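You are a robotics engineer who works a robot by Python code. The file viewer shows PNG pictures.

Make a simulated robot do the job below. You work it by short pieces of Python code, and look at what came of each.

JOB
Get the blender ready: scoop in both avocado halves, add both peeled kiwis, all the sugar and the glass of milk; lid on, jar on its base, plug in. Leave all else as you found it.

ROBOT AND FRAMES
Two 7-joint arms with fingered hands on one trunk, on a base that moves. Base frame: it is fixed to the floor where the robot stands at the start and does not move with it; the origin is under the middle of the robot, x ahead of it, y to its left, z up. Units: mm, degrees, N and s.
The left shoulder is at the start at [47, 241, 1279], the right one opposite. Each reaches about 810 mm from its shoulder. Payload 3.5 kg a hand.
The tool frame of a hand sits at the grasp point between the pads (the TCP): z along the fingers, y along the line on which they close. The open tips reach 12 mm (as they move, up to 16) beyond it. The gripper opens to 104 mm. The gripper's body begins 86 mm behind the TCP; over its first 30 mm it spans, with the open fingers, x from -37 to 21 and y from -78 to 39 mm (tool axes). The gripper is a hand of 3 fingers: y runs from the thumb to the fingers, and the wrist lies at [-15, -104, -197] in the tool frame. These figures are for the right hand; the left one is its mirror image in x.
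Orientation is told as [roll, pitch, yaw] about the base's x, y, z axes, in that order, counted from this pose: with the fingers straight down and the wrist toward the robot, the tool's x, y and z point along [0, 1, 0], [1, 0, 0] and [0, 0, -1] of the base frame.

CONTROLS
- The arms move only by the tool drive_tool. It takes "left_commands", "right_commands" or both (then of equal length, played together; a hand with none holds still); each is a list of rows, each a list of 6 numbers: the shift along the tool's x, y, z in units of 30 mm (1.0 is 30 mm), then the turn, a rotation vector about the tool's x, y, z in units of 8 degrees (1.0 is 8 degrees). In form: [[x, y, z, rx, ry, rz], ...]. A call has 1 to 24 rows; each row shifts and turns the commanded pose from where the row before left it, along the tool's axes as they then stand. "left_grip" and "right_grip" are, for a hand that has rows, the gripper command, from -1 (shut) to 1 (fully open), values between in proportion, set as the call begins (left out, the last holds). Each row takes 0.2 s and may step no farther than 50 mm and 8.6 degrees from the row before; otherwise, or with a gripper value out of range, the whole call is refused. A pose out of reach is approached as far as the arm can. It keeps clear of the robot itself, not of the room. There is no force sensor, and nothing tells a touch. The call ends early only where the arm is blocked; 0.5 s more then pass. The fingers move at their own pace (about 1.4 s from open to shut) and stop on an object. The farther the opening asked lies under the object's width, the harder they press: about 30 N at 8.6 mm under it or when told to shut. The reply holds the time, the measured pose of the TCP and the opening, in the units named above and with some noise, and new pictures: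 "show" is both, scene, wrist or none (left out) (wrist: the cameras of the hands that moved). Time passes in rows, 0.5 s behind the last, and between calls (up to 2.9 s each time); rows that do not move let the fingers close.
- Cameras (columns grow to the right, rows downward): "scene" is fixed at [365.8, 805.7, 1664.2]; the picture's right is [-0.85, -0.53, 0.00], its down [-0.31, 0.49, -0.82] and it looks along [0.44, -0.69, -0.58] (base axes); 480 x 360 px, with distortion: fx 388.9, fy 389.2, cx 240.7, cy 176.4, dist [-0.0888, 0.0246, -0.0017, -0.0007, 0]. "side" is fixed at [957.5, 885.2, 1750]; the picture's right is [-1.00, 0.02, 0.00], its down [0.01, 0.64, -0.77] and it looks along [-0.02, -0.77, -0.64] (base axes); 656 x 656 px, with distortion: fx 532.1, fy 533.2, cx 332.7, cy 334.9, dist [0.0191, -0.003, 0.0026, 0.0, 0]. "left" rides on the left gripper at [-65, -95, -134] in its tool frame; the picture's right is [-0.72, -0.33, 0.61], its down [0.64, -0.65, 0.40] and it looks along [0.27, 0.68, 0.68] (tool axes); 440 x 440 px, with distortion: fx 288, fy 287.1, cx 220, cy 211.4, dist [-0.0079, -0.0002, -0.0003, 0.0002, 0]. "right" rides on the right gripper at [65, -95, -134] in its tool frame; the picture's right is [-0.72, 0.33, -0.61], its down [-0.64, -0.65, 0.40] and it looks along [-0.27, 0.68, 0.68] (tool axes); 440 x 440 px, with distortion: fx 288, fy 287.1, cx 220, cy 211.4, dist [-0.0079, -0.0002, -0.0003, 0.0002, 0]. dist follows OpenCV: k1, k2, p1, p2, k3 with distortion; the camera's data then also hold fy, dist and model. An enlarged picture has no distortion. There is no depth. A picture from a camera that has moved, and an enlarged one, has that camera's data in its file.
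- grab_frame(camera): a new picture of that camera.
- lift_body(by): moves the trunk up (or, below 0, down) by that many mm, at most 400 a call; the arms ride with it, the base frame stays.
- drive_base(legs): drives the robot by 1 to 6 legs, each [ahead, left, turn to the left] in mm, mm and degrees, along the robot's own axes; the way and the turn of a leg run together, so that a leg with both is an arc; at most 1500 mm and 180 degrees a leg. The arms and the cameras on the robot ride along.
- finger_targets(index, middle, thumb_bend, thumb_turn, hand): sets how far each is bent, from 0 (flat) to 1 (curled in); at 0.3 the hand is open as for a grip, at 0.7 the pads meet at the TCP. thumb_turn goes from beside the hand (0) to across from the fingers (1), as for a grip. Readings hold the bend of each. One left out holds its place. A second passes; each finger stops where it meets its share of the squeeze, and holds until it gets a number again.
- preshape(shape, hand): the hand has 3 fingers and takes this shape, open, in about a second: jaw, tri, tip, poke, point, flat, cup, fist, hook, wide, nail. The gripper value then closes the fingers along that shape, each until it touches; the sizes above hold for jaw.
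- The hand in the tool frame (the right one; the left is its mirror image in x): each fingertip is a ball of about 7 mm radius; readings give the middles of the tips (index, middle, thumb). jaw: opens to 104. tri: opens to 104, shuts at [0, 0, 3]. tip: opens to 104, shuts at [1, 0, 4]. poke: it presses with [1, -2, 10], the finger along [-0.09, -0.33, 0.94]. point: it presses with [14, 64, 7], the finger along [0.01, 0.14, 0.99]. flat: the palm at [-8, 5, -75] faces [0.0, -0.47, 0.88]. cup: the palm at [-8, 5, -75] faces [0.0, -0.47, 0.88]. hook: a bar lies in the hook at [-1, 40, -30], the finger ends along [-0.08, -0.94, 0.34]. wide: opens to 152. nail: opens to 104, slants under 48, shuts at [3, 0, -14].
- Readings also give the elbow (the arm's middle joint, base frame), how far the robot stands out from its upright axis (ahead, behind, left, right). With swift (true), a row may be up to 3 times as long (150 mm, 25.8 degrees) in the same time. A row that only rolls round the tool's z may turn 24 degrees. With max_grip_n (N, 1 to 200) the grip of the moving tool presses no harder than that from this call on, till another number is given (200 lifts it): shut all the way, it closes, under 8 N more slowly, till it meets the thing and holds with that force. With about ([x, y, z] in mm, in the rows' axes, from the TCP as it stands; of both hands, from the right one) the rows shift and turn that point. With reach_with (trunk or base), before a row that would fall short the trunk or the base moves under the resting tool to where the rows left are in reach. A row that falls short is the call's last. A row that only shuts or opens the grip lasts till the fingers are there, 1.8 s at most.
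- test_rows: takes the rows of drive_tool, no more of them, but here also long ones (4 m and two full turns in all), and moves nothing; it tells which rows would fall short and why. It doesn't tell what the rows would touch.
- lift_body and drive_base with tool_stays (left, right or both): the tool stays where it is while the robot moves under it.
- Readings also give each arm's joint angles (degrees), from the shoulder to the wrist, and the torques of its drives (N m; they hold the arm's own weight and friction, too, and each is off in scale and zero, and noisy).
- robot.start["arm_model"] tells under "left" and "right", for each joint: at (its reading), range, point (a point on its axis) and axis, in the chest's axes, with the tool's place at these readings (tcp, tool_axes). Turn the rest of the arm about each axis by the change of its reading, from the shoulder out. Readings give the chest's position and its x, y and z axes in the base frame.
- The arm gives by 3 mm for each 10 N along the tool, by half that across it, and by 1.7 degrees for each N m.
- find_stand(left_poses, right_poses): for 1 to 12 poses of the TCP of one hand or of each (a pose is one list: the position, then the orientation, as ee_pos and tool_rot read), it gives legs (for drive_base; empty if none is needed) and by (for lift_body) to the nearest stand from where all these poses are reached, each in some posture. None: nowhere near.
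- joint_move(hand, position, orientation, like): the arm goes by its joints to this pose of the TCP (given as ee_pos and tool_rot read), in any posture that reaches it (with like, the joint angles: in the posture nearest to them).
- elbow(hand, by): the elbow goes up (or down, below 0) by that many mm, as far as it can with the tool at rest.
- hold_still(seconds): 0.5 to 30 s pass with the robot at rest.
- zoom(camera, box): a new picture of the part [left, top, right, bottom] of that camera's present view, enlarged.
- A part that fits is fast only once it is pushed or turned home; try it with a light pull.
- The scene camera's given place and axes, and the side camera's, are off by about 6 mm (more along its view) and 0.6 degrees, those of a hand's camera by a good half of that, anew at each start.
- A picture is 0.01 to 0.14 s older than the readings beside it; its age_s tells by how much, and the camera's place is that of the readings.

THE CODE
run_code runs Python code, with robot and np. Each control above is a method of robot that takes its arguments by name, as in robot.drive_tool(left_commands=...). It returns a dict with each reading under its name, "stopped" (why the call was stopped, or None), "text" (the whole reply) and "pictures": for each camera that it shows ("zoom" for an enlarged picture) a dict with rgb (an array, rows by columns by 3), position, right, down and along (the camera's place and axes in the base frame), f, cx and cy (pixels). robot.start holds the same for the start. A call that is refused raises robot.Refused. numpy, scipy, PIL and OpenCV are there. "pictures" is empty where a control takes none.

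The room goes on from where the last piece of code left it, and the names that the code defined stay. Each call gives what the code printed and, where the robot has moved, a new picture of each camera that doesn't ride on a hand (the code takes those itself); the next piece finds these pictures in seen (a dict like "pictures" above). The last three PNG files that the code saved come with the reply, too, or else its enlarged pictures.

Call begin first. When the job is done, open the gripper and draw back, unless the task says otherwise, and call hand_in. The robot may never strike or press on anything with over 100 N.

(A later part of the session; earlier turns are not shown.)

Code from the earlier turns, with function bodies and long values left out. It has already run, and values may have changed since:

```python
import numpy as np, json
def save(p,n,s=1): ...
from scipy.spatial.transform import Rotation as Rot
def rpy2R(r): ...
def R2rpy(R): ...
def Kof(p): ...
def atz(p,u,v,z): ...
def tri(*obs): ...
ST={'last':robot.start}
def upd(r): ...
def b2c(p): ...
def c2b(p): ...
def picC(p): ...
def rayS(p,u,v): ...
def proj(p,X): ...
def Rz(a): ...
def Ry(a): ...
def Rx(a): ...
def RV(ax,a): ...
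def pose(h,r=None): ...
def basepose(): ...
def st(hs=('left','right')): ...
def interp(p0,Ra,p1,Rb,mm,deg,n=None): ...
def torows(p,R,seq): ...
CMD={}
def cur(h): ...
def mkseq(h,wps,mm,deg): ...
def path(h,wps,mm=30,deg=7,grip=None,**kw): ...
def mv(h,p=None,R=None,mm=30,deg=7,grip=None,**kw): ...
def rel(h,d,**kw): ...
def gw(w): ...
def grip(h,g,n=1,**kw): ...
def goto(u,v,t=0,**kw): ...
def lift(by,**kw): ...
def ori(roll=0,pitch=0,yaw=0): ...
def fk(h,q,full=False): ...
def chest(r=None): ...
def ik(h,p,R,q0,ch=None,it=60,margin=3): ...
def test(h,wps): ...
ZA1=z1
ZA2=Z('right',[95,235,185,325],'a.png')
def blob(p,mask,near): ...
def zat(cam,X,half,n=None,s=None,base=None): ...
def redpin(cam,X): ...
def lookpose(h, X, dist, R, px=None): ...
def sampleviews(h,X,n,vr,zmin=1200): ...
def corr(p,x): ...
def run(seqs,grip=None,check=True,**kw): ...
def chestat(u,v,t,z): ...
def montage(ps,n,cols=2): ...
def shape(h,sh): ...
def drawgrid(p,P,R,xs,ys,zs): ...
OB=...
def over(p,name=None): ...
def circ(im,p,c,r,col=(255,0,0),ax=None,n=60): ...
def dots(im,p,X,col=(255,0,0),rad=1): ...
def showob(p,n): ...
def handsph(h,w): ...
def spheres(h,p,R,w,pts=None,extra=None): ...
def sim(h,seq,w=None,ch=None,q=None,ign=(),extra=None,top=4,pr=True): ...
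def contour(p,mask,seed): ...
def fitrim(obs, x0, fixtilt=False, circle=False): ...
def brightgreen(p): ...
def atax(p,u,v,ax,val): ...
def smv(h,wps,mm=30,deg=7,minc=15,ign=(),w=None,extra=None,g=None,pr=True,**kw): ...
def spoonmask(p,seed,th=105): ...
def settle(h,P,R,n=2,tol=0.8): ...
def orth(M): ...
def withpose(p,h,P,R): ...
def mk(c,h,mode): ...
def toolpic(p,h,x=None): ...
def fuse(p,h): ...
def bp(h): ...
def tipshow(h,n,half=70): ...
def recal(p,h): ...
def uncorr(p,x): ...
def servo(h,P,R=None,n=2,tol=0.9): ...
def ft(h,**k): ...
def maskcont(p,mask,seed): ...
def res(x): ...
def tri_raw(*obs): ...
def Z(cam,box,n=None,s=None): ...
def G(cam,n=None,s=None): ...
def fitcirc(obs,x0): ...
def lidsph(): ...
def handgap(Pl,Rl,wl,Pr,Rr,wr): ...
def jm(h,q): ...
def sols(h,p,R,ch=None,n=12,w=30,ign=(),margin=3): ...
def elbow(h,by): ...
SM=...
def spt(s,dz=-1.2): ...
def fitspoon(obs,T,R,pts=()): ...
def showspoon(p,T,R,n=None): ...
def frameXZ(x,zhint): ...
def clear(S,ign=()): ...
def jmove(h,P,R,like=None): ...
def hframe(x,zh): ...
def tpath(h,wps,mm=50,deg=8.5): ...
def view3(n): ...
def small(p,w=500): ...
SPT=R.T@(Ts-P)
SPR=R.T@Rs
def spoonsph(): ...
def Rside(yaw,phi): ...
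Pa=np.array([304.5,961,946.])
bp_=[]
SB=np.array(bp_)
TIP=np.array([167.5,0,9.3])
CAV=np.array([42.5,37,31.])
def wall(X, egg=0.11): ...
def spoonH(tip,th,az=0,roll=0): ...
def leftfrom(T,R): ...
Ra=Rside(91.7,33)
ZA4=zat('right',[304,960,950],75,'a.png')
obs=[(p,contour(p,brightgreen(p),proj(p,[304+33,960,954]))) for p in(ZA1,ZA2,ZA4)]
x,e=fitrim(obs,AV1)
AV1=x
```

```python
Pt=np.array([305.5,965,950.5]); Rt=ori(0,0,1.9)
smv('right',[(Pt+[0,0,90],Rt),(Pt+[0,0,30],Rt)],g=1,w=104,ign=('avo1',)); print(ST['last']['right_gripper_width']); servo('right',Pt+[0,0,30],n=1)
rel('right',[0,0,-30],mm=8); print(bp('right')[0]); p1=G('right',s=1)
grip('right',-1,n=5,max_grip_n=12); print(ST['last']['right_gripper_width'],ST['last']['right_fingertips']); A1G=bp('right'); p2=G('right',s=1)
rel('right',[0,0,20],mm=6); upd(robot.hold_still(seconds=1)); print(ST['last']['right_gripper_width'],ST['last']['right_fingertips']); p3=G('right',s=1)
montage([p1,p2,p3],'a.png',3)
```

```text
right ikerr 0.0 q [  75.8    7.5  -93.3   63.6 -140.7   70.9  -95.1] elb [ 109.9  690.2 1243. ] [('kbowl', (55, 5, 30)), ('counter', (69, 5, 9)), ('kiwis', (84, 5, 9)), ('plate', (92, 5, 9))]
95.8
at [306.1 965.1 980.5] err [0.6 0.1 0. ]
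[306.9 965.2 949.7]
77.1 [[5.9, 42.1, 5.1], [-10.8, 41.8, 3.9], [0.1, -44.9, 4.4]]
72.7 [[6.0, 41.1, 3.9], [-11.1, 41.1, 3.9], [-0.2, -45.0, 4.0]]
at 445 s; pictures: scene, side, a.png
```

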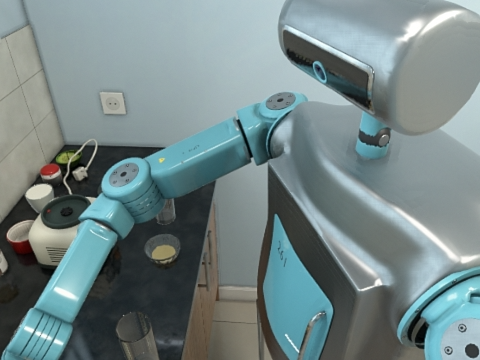

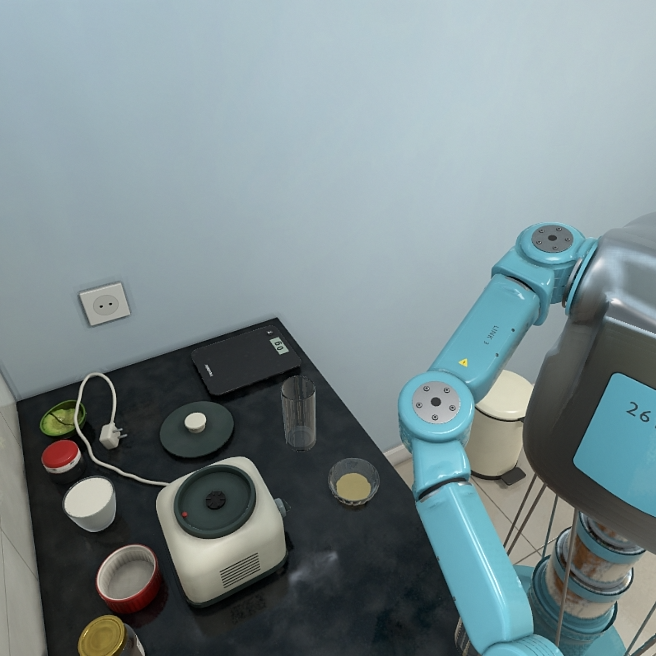

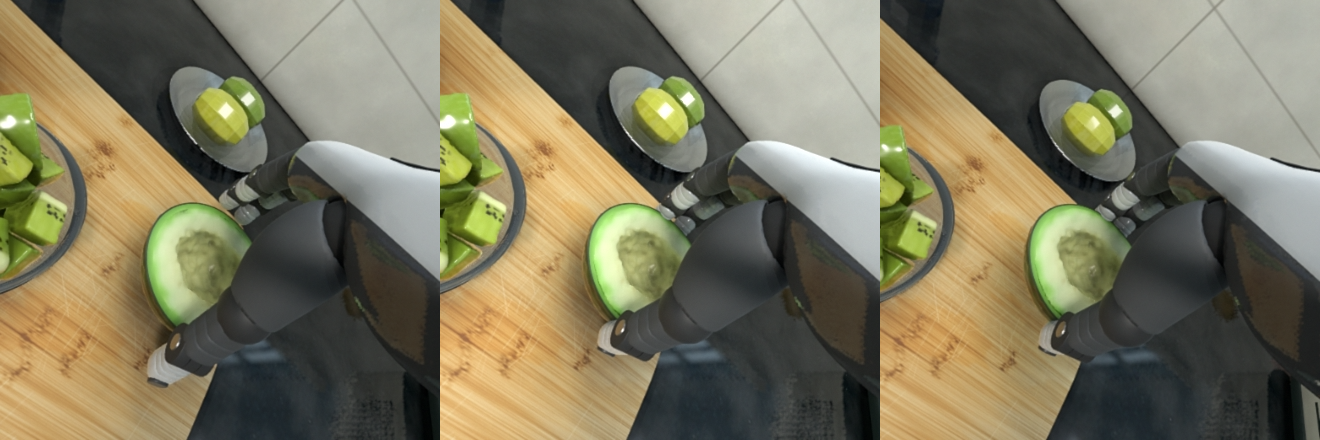

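```python
def avosph(): return np.array([[0,0,-2,36],[15,0,0,31],[-18,0,0,30.]])+0
del OB['avo1']
P2=np.array([240,715,932.5]); R2=ori(0,0,-38)
smv('right',[([305,940,1010],Rt),([300,800,1010],ori(0,0,-15)),([240,715,1000],R2)],mm=20,deg=5,extra=avosph(),minc=15); st(['right'])
smv('right',[(P2+[0,0,6],R2)],mm=10,minc=10); print(bp('right')[0]); rel('right',[0,0,-6],mm=3); print(bp('right')[0],ST['last']['right_gripper_width'])
p1=G('right',s=1); grip('right',1,n=6,max_grip_n=200); print(ST['last']['right_gripper_width'],ST['last']['right_fingertips']); p2=G('right',s=1)
rel('right',[0,0,50],mm=10); smv('right',[([200,650,1100],ori(10,0,-10))]); 
ZA5=zat('right',[240,712,935],75,'a.png'); ZA6=zat('side',[240,712,935],50,'b.png')
```

```text
right ikerr 0.3 q [  73.4   44.7  -92.2  110.4 -139.3  101.2  -56.5] elb [ 101.8  497.3 1253.7] [('kbowl', (35, 0, 42)), ('counter', (49, 0, 41)), ('base', (69, 16, 14)), ('glassA', (78, 16, 39))]
t 448.9 base [-277.7  828.9   18.1] chest [-262.4  831.9 1333.2] trunk [-428.0, 327.0]
right [ 240.2  713.8 1000.2] rpy [  0.3  -0.1 -37.9] w 72.7 jaw q [  72.7   44.8  -91.5  110.8 -140.   101.5  -56.8] elb [ 101.4  497.2 1250.8]
right ikerr 0.1 q [  67.1   41.9  -94.8  103.6 -145.2   95.   -54.6] elb [  95.9  507.2 1224.6] [('counter', (27, 6, 9)), ('glassA', (33, 6, 39)), ('base', (65, 6, 13)), ('seat', (112, 0, 13))]
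[240.4 714.3 938.2]
[240.9 714.  932.7] 72.6
98.4 [[6.2, 53.9, 3.9], [-11.0, 58.4, 4.3], [-0.5, -60.1, 1.6]]
right ikerr 0.1 q [  81.    80.3  -87.4  138.5 -135.7   76.5  -83.8] elb [  -2.9  356.5 1317.4] [('base', (55, 0, 16)), ('glassA', (81, 0, 39)), ('counter', (93, 0, 19)), ('seat', (95, 2, 16))]
at 460 s; pictures: scene, side, a.png, b.png
```

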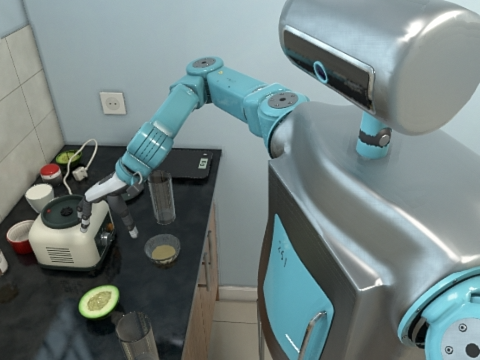

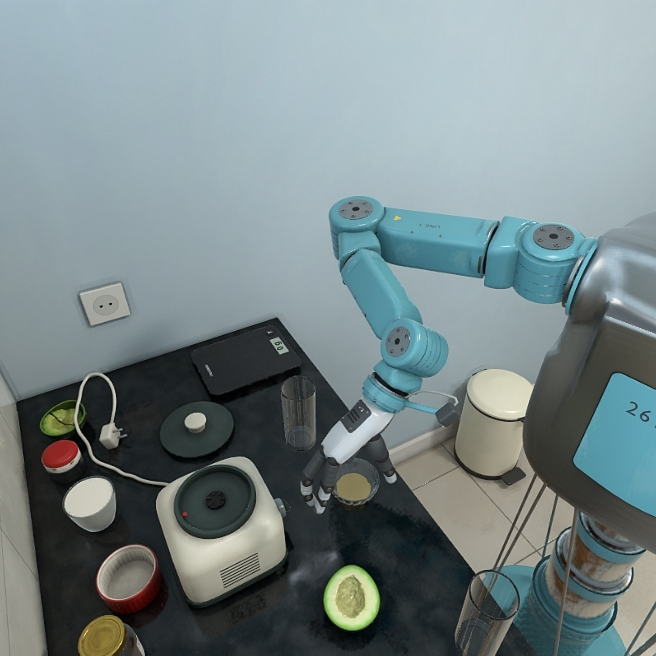

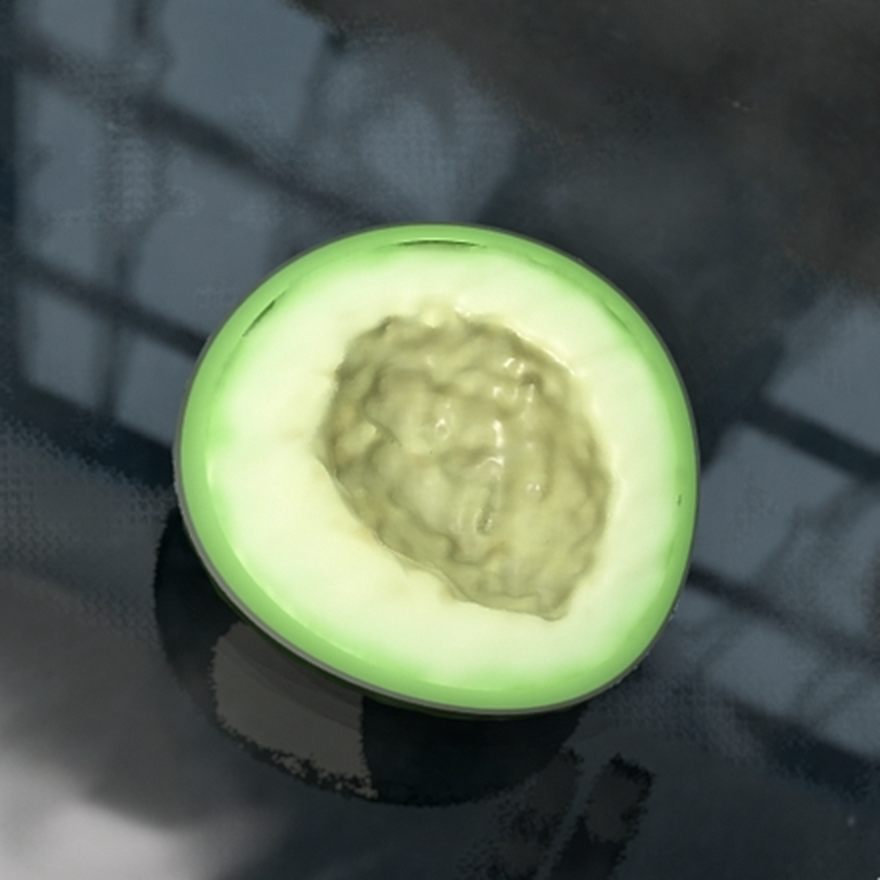

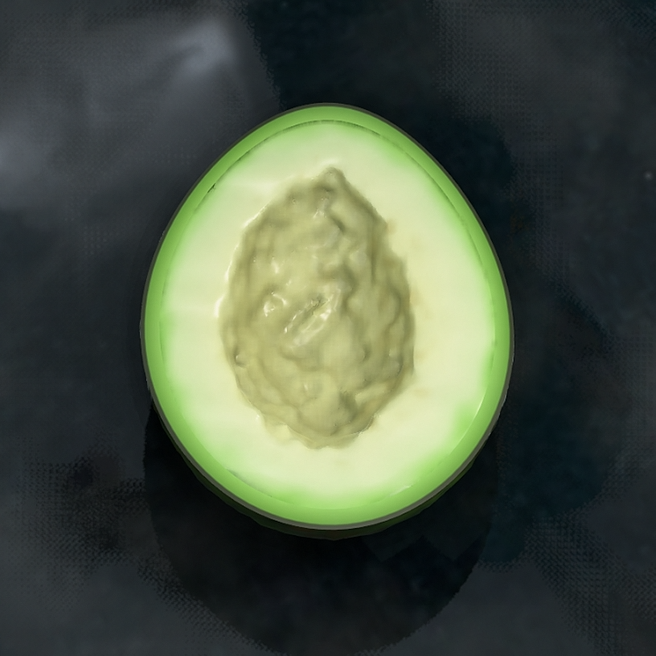

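```python
def greenmask(p,th=130):
    a=over(p).astype(float); return (a[...,1]>th)&(a[...,1]>a[...,0]-3)&(a[...,1]>a[...,2]+12)
obs=[(ZA5,contour(ZA5,greenmask(ZA5),(200,450))),(ZA6,contour(ZA6,greenmask(ZA6,110),(155,330)))]
x0=AV1.copy(); x0[:4]=[237,710,935,-128]
x,e=fitrim(obs,x0); print(np.round(x,2).tolist(),e); AV1b=x
yawa=x[3]+180; Ra=Rside(yawa,30); Ca=x[:3]; av=Rz(yawa)@[1,0,0]; Pa=Ca+av*2+[0,0,-7.5]; print(Pa,yawa)
smv('right',[([180,640,1130],ori(15,0,-10))])
b=basepose(); r=upd(robot.drive_base(legs=[[-55,0,0],[0,-70,-10]],tool_stays='right')); CMD.clear(); st()
W=[(Pa-av*25+[0,0,90],Ra),(Pa-av*10+[0,0,30],Ra),(Pa,Ra)]
tpath('right',W); sim('right',mkseq('right',W,30,7),104)
```

```text
[237.75, 707.68, 936.29, -125.34, 46.89, 40.87, 0.11, -0.88, -0.2] 0.5720478674592612
[238.9 709.3 928.8] 54.659524189726014
right ikerr 13.3 q [  76.3   87.8  -76.8  141.  -128.2   71.6  -87.4] elb [ -36.5  337.2 1327.4] [('base', (107, 0, 19)), ('seat', (119, 0, 19)), ('glassA', (162, 0, 32)), ('sugar', (170, 0, 32))]
t 465.4 base [-313.8  742.8    8.2] chest [-298.5  743.4 1332.2] trunk [-426.0, 328.0]
left [ 229.5 1061.6 1321.1] rpy [ -0.1 -60.2  -6.7] w 0.0 jaw q [ 42.7  51.5 -26.  119.2  14.6 -37.1  47.2] elb [-200.8 1232.5 1193.7]
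right [ 180.5  638.3 1128.9] rpy [ 14.9   0.  -10.2] w 98.4 jaw q [  84.6   51.4  -83.6  124.9 -132.1   81.4  -81.5] elb [  -5.1  324.2 1303.1]
10
right hand would fall short: row 4, 5, 6, 7, 8, 9, 10 (row 4: joint 5 at its end (1 is at the shoulder); short by 6.0 mm and 2.0 degrees; another posture of the arm reaches the last pose; with reach_with the robot looks for a place from which the rows are in reach)
right ikerr 80.5 q [  90.4    6.3 -144.    91.7 -161.    68.    25.5] elb [  55.4  535.6 1295.5] [('counter', (10, 12, 19)), ('sugar', (24, 12, 36)), ('base', (38, 8, 13)), ('glassA', (79, 12, 41))]
at 465 s; pictures: scene, side
```

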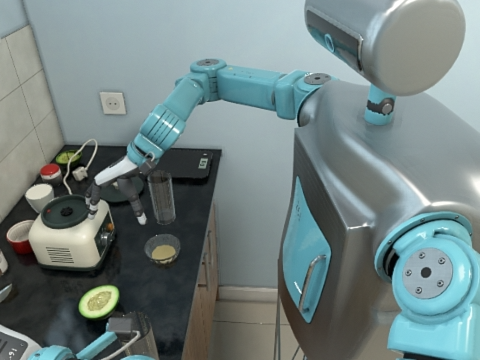

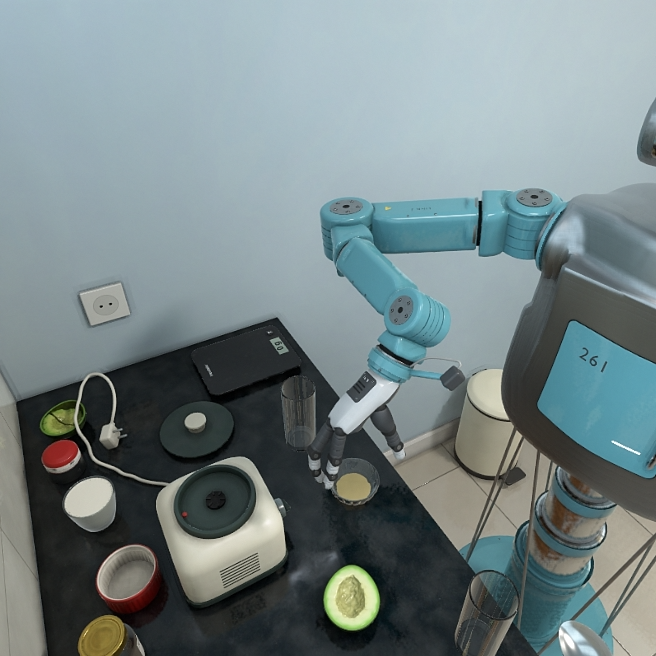

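```python
smv('right',[([150,520,1330],ori(20,-20,10))]); st(['right'])
q=np.array(ST['last']['right_joint angles']); like=q.copy(); like[4]+=180; like[5]*=-1; like[6]+=180; print(like)
jmove('right',*cur('right'),like=like)
tpath('right',W); sim('right',mkseq('right',W,30,7),104)
```

```text
right ikerr 0.0 q [  99.9   86.5  -67.   129.6  -97.    58.6 -128.6] elb [-158.7  218.1 1347.8] [('base', (143, 0, 19)), ('seat', (143, 0, 19)), ('side', (150, 7, 49)), ('glassA', (198, 0, 32))]
t 468.0 base [-313.8  742.7    8.2] chest [-298.5  743.5 1332.2] trunk [-426.0, 328.0]
right [ 151.   520.5 1329.6] rpy [ 20.1 -19.9  10.3] w 98.4 jaw q [  97.3   86.6  -64.1  129.7  -96.5   58.7 -128.9] elb [-161.4  217.9 1347.1]
[ 97.3  86.6 -64.1 129.7  83.5 -58.7  51.1]
t 472.2 base [-313.8  742.7    8.2] chest [-298.   743.9 1336.5] trunk [-426.0, 328.0]
right [ 149.3  519.8 1330.9] rpy [ 20.1 -20.1  10. ] w 98.4 jaw q [ 88.8  86.7 -56.4 130.1  82.3 -58.5  51.6] elb [-159.6  219.5 1346.5]
11
every row is in reach
right ikerr 0.0 q [ 36.1  32.6 -74.9  90.1 -30.4 -49.9 163.5] elb [ -70.8  393.  1115.3] [('counter', (10, 17, 19)), ('sugar', (24, 17, 36)), ('base', (38, 13, 13)), ('seat', (80, 11, 13))]
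at 472 s; pictures: scene, side
```

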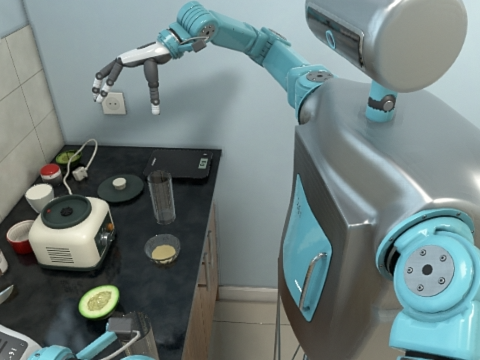

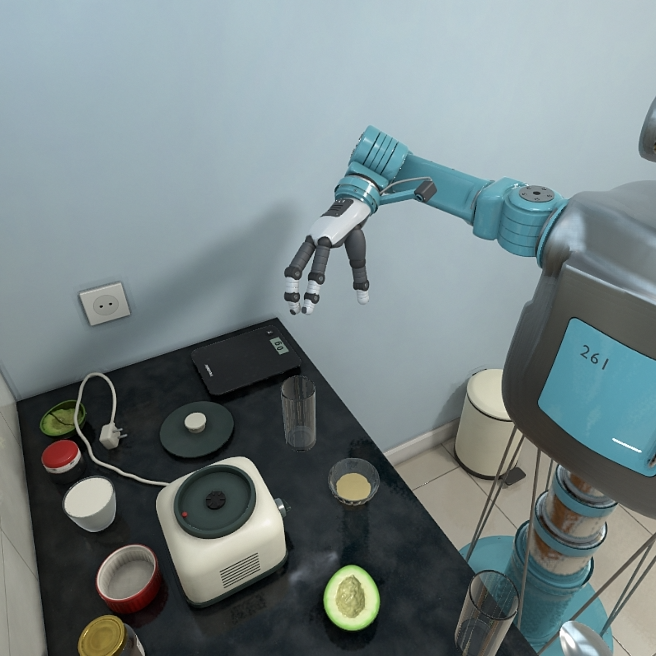

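```python
Pa=Ca+av*2+[0,0,-6]
W=[(Pa-av*25+[0,0,90],Ra),(Pa-av*10+[0,0,30],Ra),(Pa,Ra)]
shape('right','jaw'); print(ST['last']['right_fingertips'])
smv('right',W[:2],w=104,minc=10); st(['right']); smv('right',W[2:],mm=8,w=104,minc=5); servo('right',Pa); print(ST['last']['right_fingertips'])
montage([zat('side',Ca,70),small(G('right',s=1),656)],'a.png')
```

```text
[[6.2, 53.9, 3.9], [-11.0, 58.4, 4.3], [-0.5, -60.1, 1.6]]
right ikerr 0.0 q [ 37.5  36.8 -74.6  98.5 -25.8 -53.5 159.7] elb [ -69.   373.8 1128. ] [('base', (38, 13, 13)), ('counter', (41, 15, 19)), ('sugar', (45, 15, 36)), ('seat', (80, 11, 13))]
t 476.7 base [-313.8  742.7    8.2] chest [-298.   743.9 1336.2] trunk [-430.0, 324.0]
right [231.7 701.8 960.4] rpy [ 59.9   0.  -35.3] w 98.4 jaw q [ 31.4  35.2 -66.2  98.8 -26.2 -51.1 153.1] elb [ -90.   377.7 1112. ]
right ikerr 0.3 q [ 30.5  31.1 -66.4  90.6 -31.  -47.3 156.8] elb [ -88.9  396.5 1100.2] [('counter', (11, 3, 19)), ('sugar', (25, 3, 36)), ('base', (41, 0, 13)), ('glassA', (86, 3, 32))]
at [238.6 709.4 930.1] err [-0.3  0.1 -0.2]
[[6.2, 53.9, 3.9], [-11.0, 58.4, 4.3], [-0.5, -60.1, 1.6]]
at 479 s; pictures: scene, side, a.png
```

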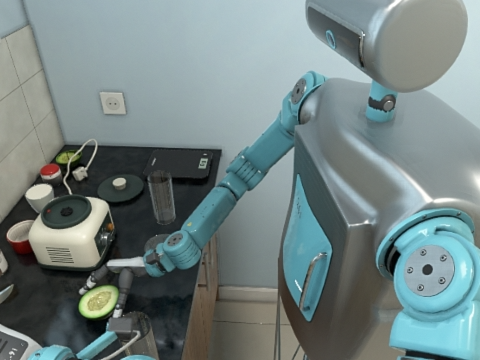

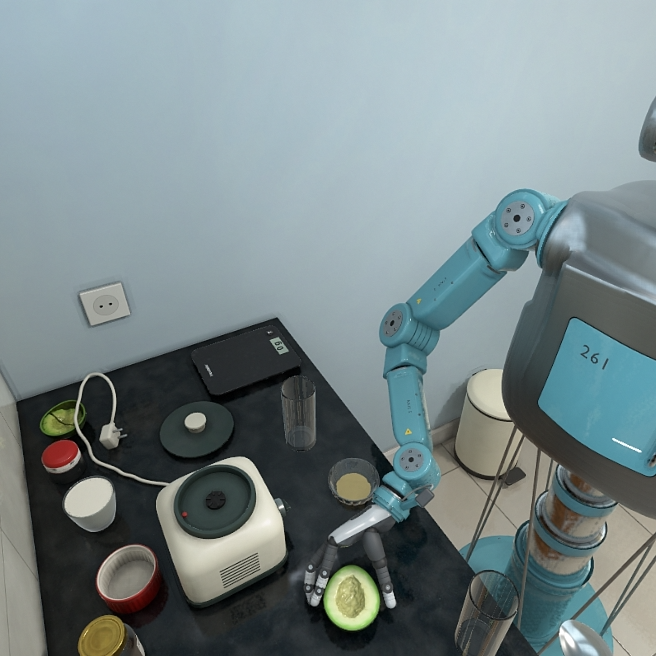

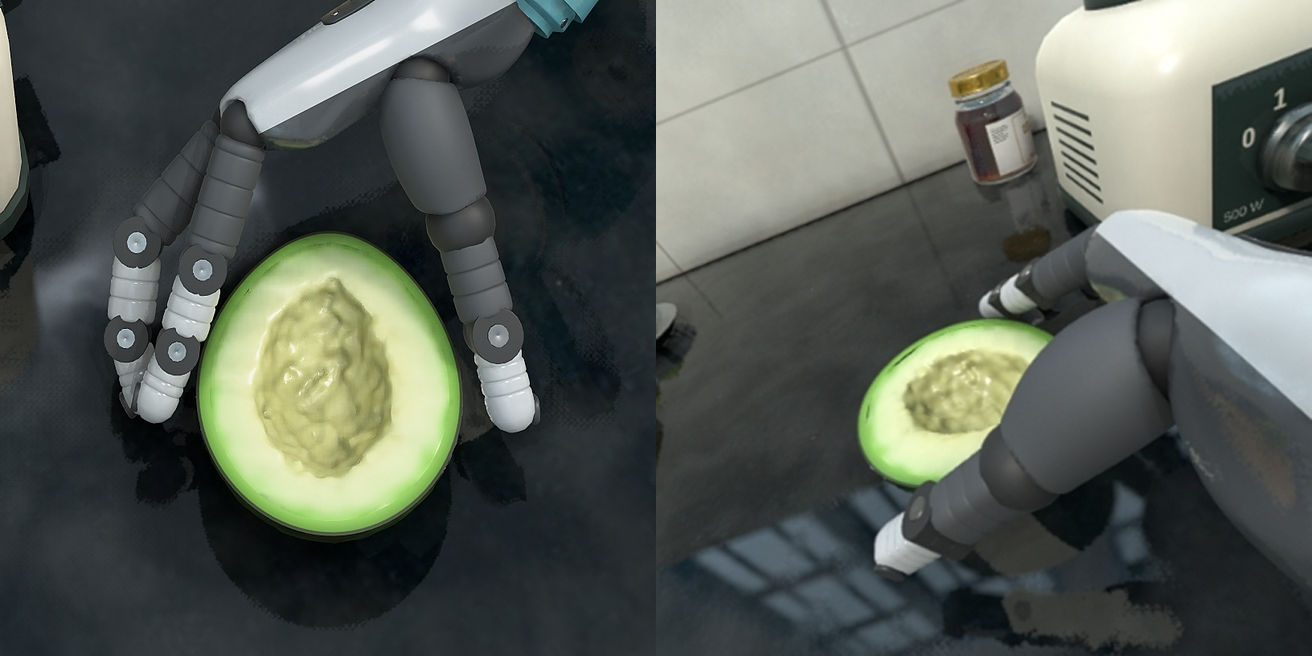

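```python
grip('right',-1,n=6,max_grip_n=20); print(ST['last']['right_gripper_width'],ST['last']['right_fingertips']); a=zat('side',Ca,70)
rel('right',[0,0,25],mm=6); upd(robot.hold_still(seconds=2)); print(ST['last']['right_gripper_width'],ST['last']['right_fingertips'])
ZA7=zat('side',Ca+[0,0,25],70); ZA8=Z('right',[80,120,300,340],'b.png')
montage([a,ZA7],'a.png')
```

```text
84.6 [[5.3, 45.8, 5.9], [-11.4, 40.9, 4.1], [1.1, -43.4, 4.2]]
81.0 [[6.0, 44.1, 6.3], [-12.0, 39.9, 4.0], [0.9, -40.6, 4.4]]
at 484 s; pictures: scene, side, b.png, a.png
```

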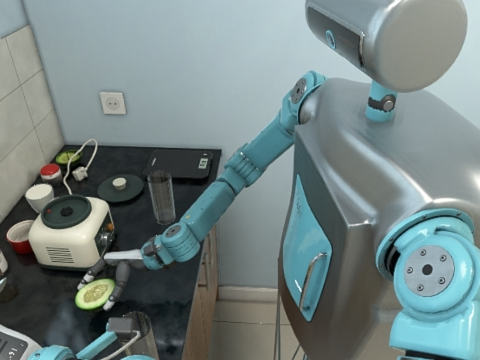

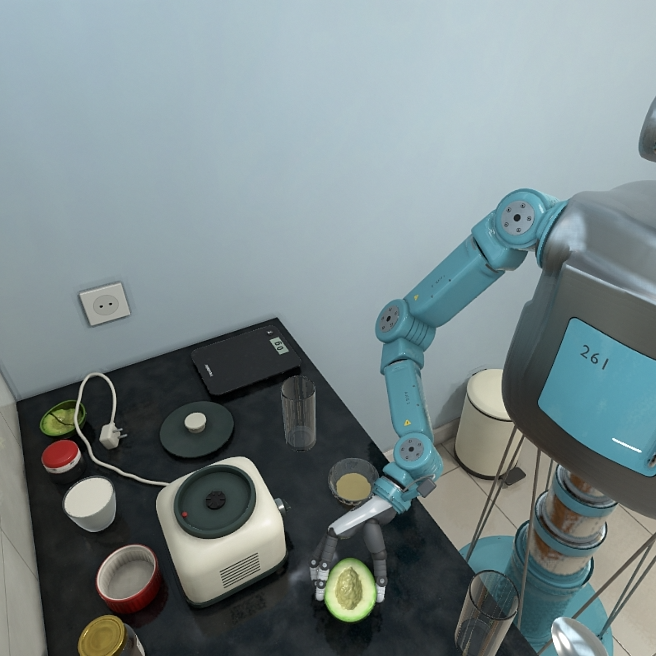

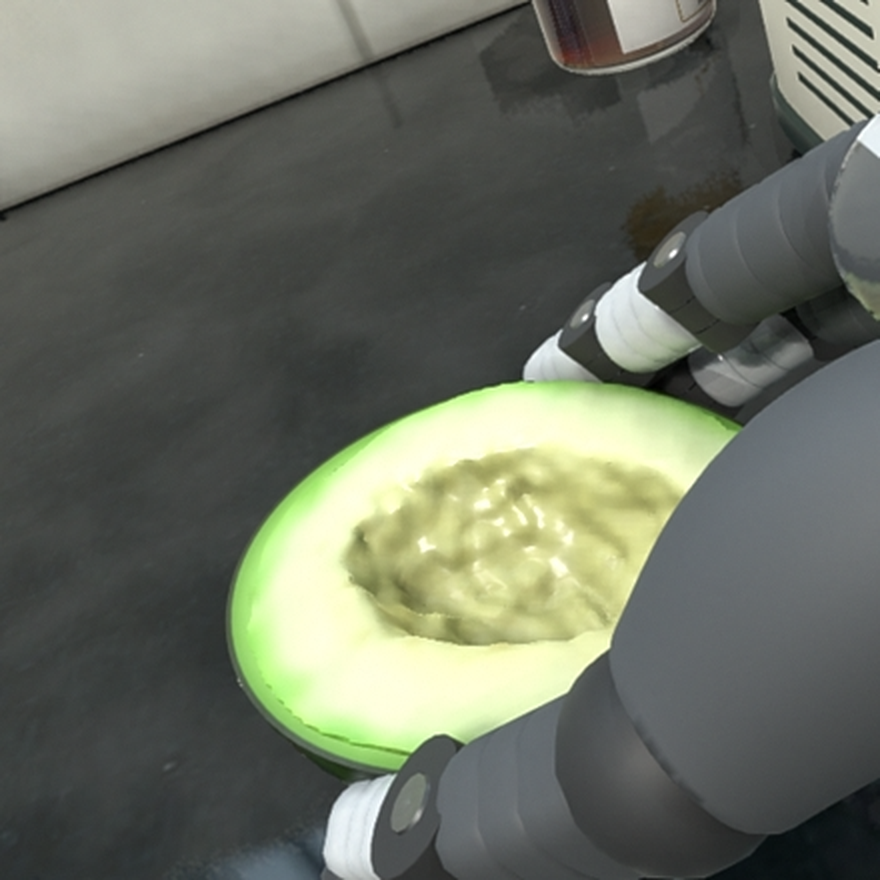

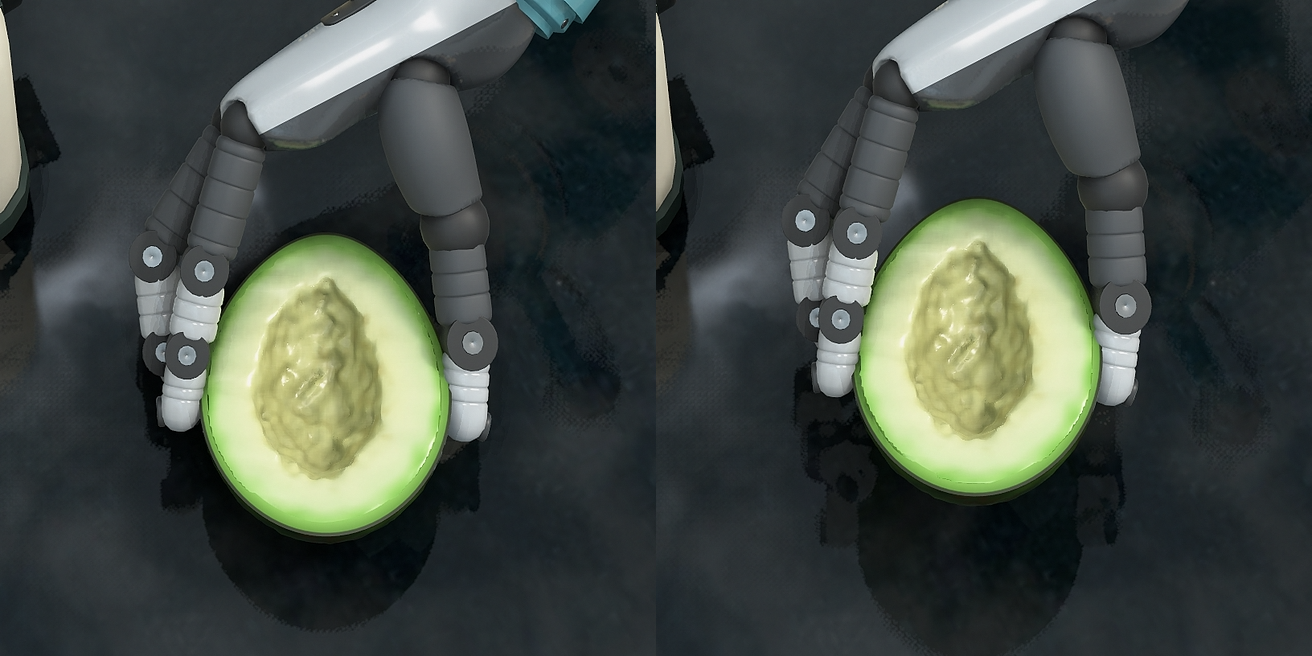

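```python
grip('right',-1,n=4,max_grip_n=13); print(ST['last']['right_gripper_width'],ST['last']['right_fingertips']); a=zat('side',Ca+[0,0,25],55)
upd(robot.hold_still(seconds=4)); print(ST['last']['right_gripper_width'],ST['last']['right_fingertips'])
ZA7=zat('side',Ca+[0,0,25],55); ZA8=Z('right',[80,120,300,340],'b.png')
montage([a,ZA7],'a.png')
```

```text
75.1 [[5.7, 44.3, 5.9], [-11.7, 39.3, 4.0], [-0.5, -42.5, 4.0]]
75.1 [[5.7, 44.3, 5.9], [-11.7, 39.3, 4.0], [-0.5, -42.5, 4.0]]
at 491 s; pictures: scene, side, b.png, a.png
```

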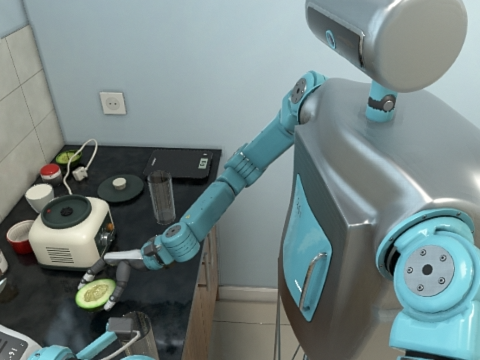

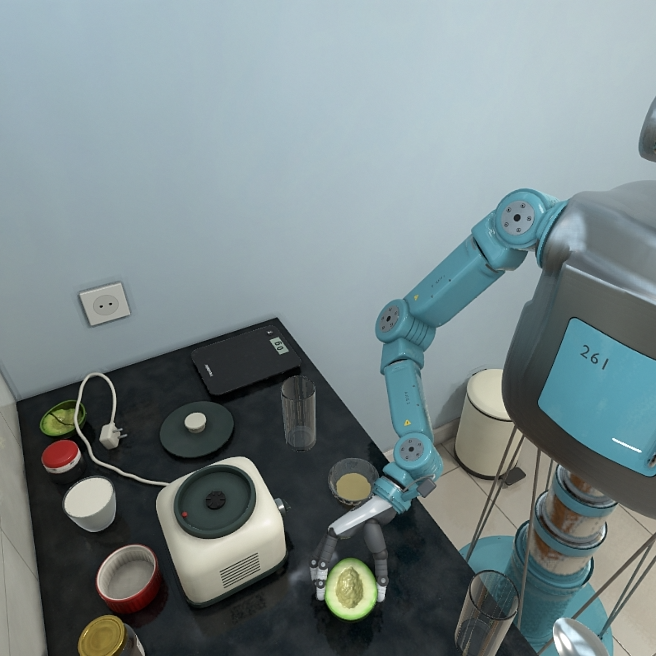

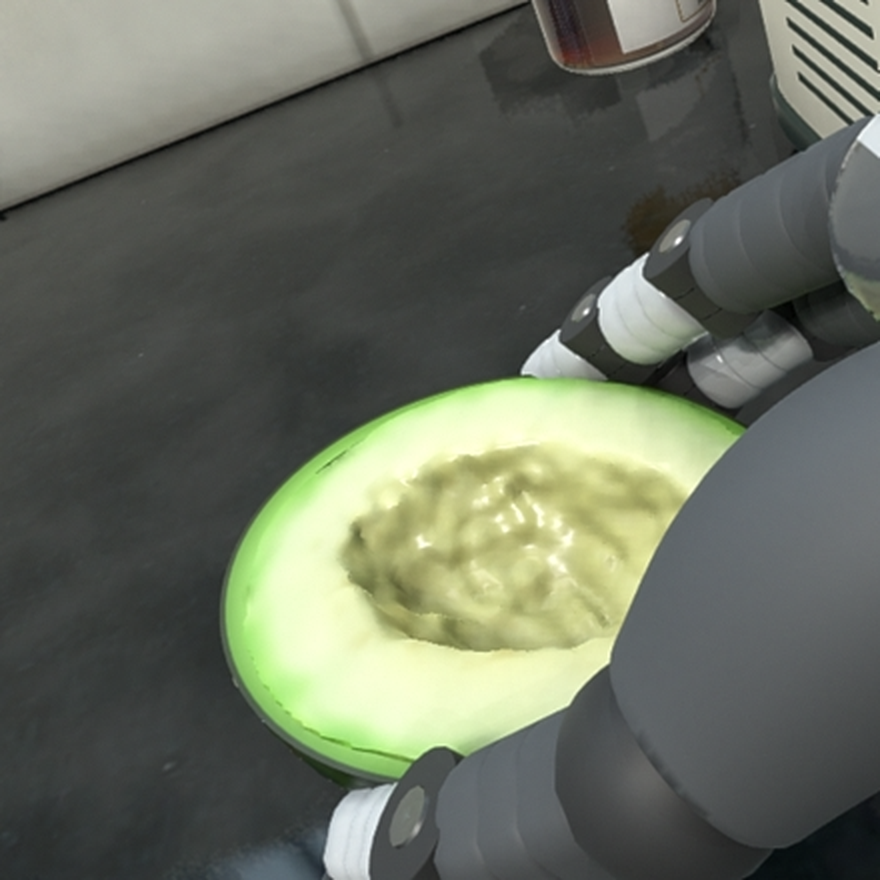

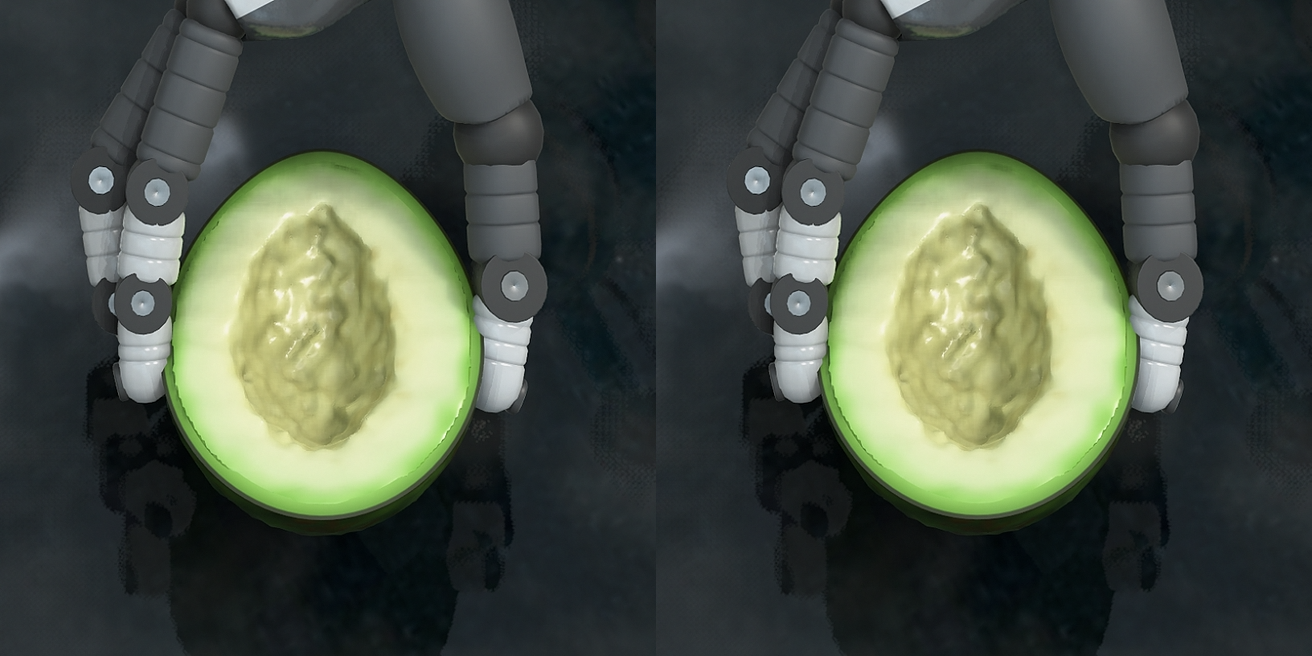

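```python
P7=np.array([(320,150),(270,165),(225,200),(190,250),(168,370),(185,435),(225,487),(280,515),(330,520),(390,505),(440,465),(475,400),(465,270),(430,210),(380,168)],float)
P8=np.array([(520,377),(430,392),(340,437),(270,500),(230,570),(220,630),(240,700),(290,752),(360,782),(620,388),(700,408)],float)
x0=AV1b.copy(); x0[2]+=25
x,e=fitrim([(ZA7,P7),(ZA8,P8)],x0); print(np.round(x,2).tolist(),e)
def Hof(x):
    M=Rot.from_rotvec(np.radians([x[7],x[8],0])).as_matrix()@Rz(x[3]+180); return x[:3].copy(),M
Hc,HR=Hof(x); P,R=bp('right'); HT=R.T@(Hc-P); HRt=R.T@HR; print(HT,np.round(HRt,2).tolist(),'phi',np.degrees(np.arctan2(HRt[0,0],HRt[2,0])))
def rimpts(c,M,a=46.9,b=40.9,n=50,dz=0):
    t=np.linspace(0,2*np.pi,n); return c+np.c_[a*np.cos(t),b*np.sin(t)*(1+.11*np.cos(t)),np.full(n,dz)]@M.T
ims=[]
for p in(ZA7,ZA8):
    im=over(p); dots(im,p,rimpts(Hc,HR,x[4],x[5])); ims.append(small(im,656))
montage(ims,'a.png')
```

```text
[237.17, 705.41, 958.79, -125.83, 50.01, 38.89, 0.12, 7.11, -4.79] 0.49474309969166524
[ 0.8  0.7 -7.1] [[0.62, 0.01, 0.78], [0.01, -1.0, 0.0], [0.78, 0.01, -0.62]] phi 38.64165611642444
at 491 s; pictures: a.png
```

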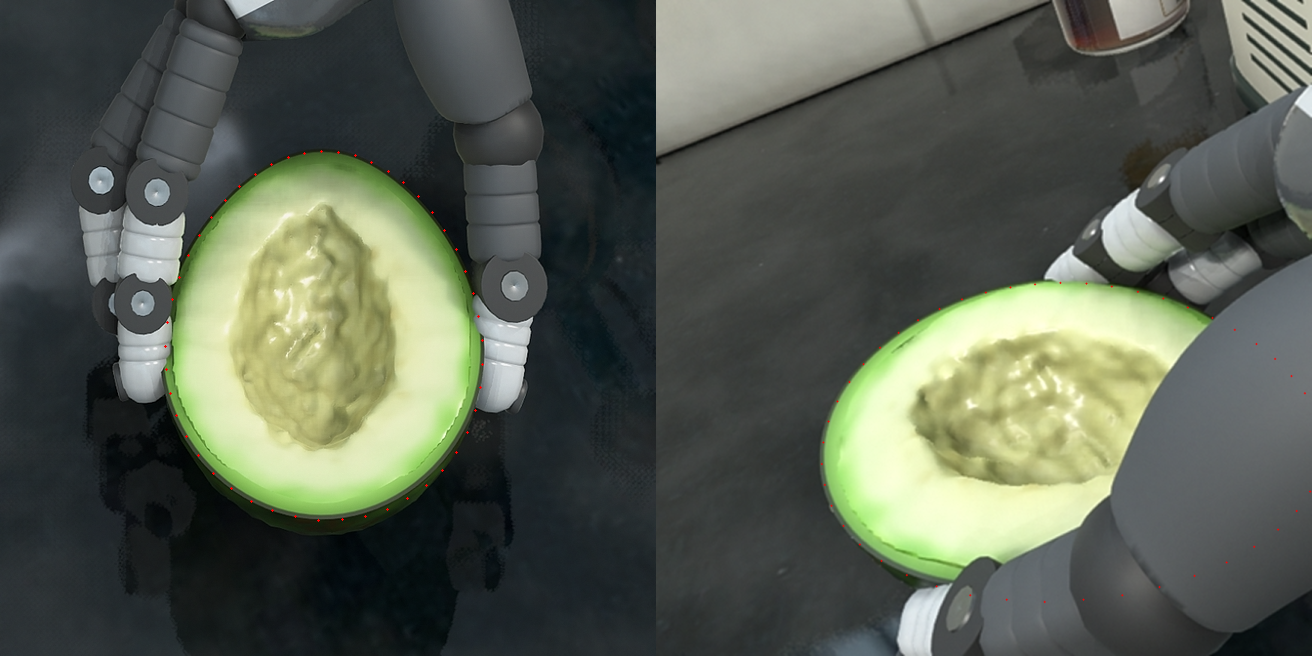

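```python
def Hw(psi,tau): return Rz(psi)@Ry(tau)
def rightfrom(Hc,HR):
    R=HR@HRt.T; return Hc-R@HT,R
def leftat(Hc,HR,tip,th,az=0,roll=0):
    T,R=spoonH(tip,th,az,roll); return leftfrom(Hc+HR@T,HR@R)
SW=[([36,0,15],-5),([36,0,0],-5),([35,0,-12],-5),([30,0,-19],0),([20,0,-25],18),([7,0,-28.5],33),([-7,0,-28.5],48),([-17,0,-26],59),([-26,0,-22],70)]
for psi,tau in((90,35),(75,35),(90,50)):
  for st_ in((-290,1150,0,1380),(-290,1150,0,1450)):
    ch=chestat(*st_); Hc=np.array([299,1172,1165.])-Rz(psi)@[35,0,0]; HR=Hw(psi,tau); print(psi,tau,st_)
    Pr,Rr=rightfrom(Hc,HR); q0=ik('right',Pr,Rr,[80,50,-60,100,50,-80,70],ch)[0]; sim('right',[(Pr,Rr)],76,ch,q0,top=2)
    seq=[leftat(Hc,HR,t,th) for t,th in SW]; q0=ik('left',*seq[0],[60,60,-55,110,0,-40,70],ch)[0]; print('   ',q0); sim('left',seq,0,ch,q0,top=3)
```

```text
90 35 (-290, 1150, 0, 1380)
right ikerr 0.3 q [ 74.8  17.3 -70.6  80.7  46.5 -69.1  66.1] elb [  29.1  845.6 1300.9] [('jar', (51, 0, 19)), ('spout', (52, 0, 19))]
    [ 41.8  35.3 -58.8 100.1 -94.1 -29.6  87.5]
left ikerr 0.2 q [  35.8   -5.2  -59.    42.6 -104.   -86.   159.4] elb [ -78.4 1338.9 1139.7] [('jar', (-5, 8, 24)), ('jhandle', (29, 7, 27)), ('counter', (62, 8, 38))]
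90 35 (-290, 1150, 0, 1450)
right ikerr 0.0 q [ 68.4  15.9 -74.4  74.6  42.3 -60.3  66.2] elb [  14.5  853.3 1342.5] [('jar', (51, 0, 19)), ('spout', (52, 0, 19))]
    [  38.3   31.6  -63.1   87.5 -111.7  -37.2  103.7]
left ikerr 56.4 q [  35.2  -10.   -62.7   25.  -103.5  -91.5  162.8] elb [ -87.7 1313.3 1215.1] [('jar', (-5, 8, 24)), ('jhandle', (29, 7, 27)), ('counter', (62, 8, 38))]
75 35 (-290, 1150, 0, 1380)
right ikerr 0.0 q [ 74.8  14.7 -72.3  84.3  37.9 -79.8  84.9] elb [  31.4  859.3 1299.3] [('jar', (51, 0, 19)), ('spout', (51, 0, 19))]
    [  52.2   38.3  -67.1   87.8 -127.2  -32.5  135.3]
left ikerr 0.3 q [  38.2    4.7  -67.6   50.4 -100.3  -77.9  169. ] elb [ -68.9 1388.9 1141.4] [('jar', (-5, 8, 24)), ('jhandle', (20, 7, 25)), ('counter', (62, 8, 38))]
75 35 (-290, 1150, 0, 1450)
right ikerr 0.0 q [ 67.7  13.6 -75.5  78.6  32.5 -71.5  85.9] elb [  14.9  865.7 1338. ] [('jar', (51, 0, 19)), ('spout', (51, 0, 19))]
    [  47.5   32.6  -69.5   74.2 -135.9  -42.7  141. ]
left ikerr 72.6 q [ 35.3   4.5 -71.6  40.  -97.2 -80.5 169. ] elb [ -84.7 1387.2 1204.9] [('jar', (-5, 8, 24)), ('jhandle', (20, 7, 25)), ('counter', (62, 8, 38))]
90 50 (-290, 1150, 0, 1380)
right ikerr 0.0 q [ 79.8   9.9 -75.5  74.4  43.3 -79.4  62.4] elb [  40.1  885.  1322.3] [('jar', (53, 0, 19)), ('spout', (54, 0, 19))]
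    [  36.5   31.8  -57.8   92.2 -107.7  -42.3  108.9]
left ikerr 12.5 q [ 38.3 -10.6 -64.   36.9 -90.  -91.9 169. ] elb [ -73.7 1309.9 1151.5] [('jar', (-19, 8, 25)), ('jhandle', (22, 8, 17)), ('spout', (52, 8, 29))]
90 50 (-290, 1150, 0, 1450)
right ikerr 0.1 q [ 72.7   8.5 -78.9  68.7  38.7 -71.3  63.3] elb [  25.8  892.8 1360.5] [('jar', (53, 0, 19)), ('spout', (54, 0, 19))]
    [  34.1   26.5  -61.3   76.5 -119.5  -51.1  121.3]
left ikerr 106.6 q [ 33.7 -12.2 -59.3  25.  -98.6 -93.2 163. ] elb [ -94.3 1302.6 1214.1] [('jar', (-19, 8, 25)), ('jhandle', (22, 8, 17)), ('spout', (52, 8, 29))]
at 491 s; pictures: none, as the robot has not moved
```

```python
import inspect
st()
print(OB)
print(SW)
```

```text
t 490.9 base [-313.8  742.7    8.2] chest [-297.9  743.8 1336.5] trunk [-430.0, 324.0]
left [ 229.6 1061.7 1321. ] rpy [ -0.1 -60.2  -6.7] w 0.0 jaw q [ 41.9  51.2 -25.9 119.   13.9 -36.6  47.3] elb [-202.5 1229.  1196.6]
right [239.9 710.2 954.7] rpy [ 59.9   0.  -35.2] w 75.1 jaw q [ 27.8  30.9 -59.7  95.3 -26.7 -48.  147.7] elb [ -93.7  395.3 1093.6]
{'glassA': [118, 849, 34, 1056], 'glassB': [150, 398, 34, 1063], 'sugar': [130, 549, 46, 945], 'lid': [310, 250, 73, 914], 'knob': [310, 250, 21, 937], 'base': [362, 505, 112, 1010], 'seat': [365, 505, 66, 1040], 'milk': [530, 344, 43, 975], 'timer': [552, 209, 30, 955], 'ramekin': [514, 492, 48, 942], 'honey': [563, 597, 36, 992], 'plate': [497, 1013, 62, 915], 'kiwis': [495, 1012, 50, 952], 'kbowl': [257, 1074, 48, 975], 'jar': [299, 1172, 63, 1093], 'spout': [315, 1120, 18, 1093], 'jhandle': [285, 1262, 25, 1085], 'yog': [497, 1259, 48, 1015], 'bigbowl': [510, 1470, 125, 990], 'avo2': [535, 95, 48, 940]}
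[([36, 0, 15], -5), ([36, 0, 0], -5), ([35, 0, -12], -5), ([30, 0, -19], 0), ([20, 0, -25], 18), ([7, 0, -28.5], 33), ([-7, 0, -28.5], 48), ([-17, 0, -26], 59), ([-26, 0, -22], 70)]
at 491 s; pictures: none, as the robot has not moved
```

```python
p,R=cur('right')
smv('right',[(p+[0,0,200],R)],mm=20,extra=avosph(),minc=5,ign=('counter',))
st()
p1=G('right','a.png')
Pr,Rr=p1['P'],p1['R']
z=zat('right',Pr+Rr@HT,70,'b.png')
```

```text
right ikerr 0.0 q [ 44.9  37.1 -53.7 122.    2.2 -74.4 130. ] elb [ -38.3  373.4 1158.5] [('base', (50, 1, 13)), ('sugar', (61, 0, 36)), ('seat', (97, 0, 13)), ('glassA', (100, 0, 32))]
t 493.2 base [-313.8  742.7    8.2] chest [-298.   743.8 1336.9] trunk [-430.0, 324.0]
left [ 229.6 1061.7 1320.9] rpy [ -0.2 -60.2  -6.7] w 0.0 jaw q [ 41.8  51.2 -25.9 119.   13.9 -36.5  47.4] elb [-202.5 1229.  1196.6]
right [ 240.3  708.8 1156.3] rpy [ 59.9   0.1 -35.2] w 75.0 jaw q [ 45.1  37.1 -53.6 122.    2.6 -74.5 129.7] elb [ -35.7  370.6 1159.6]
at 493 s; pictures: scene, side, a.png, b.png
```

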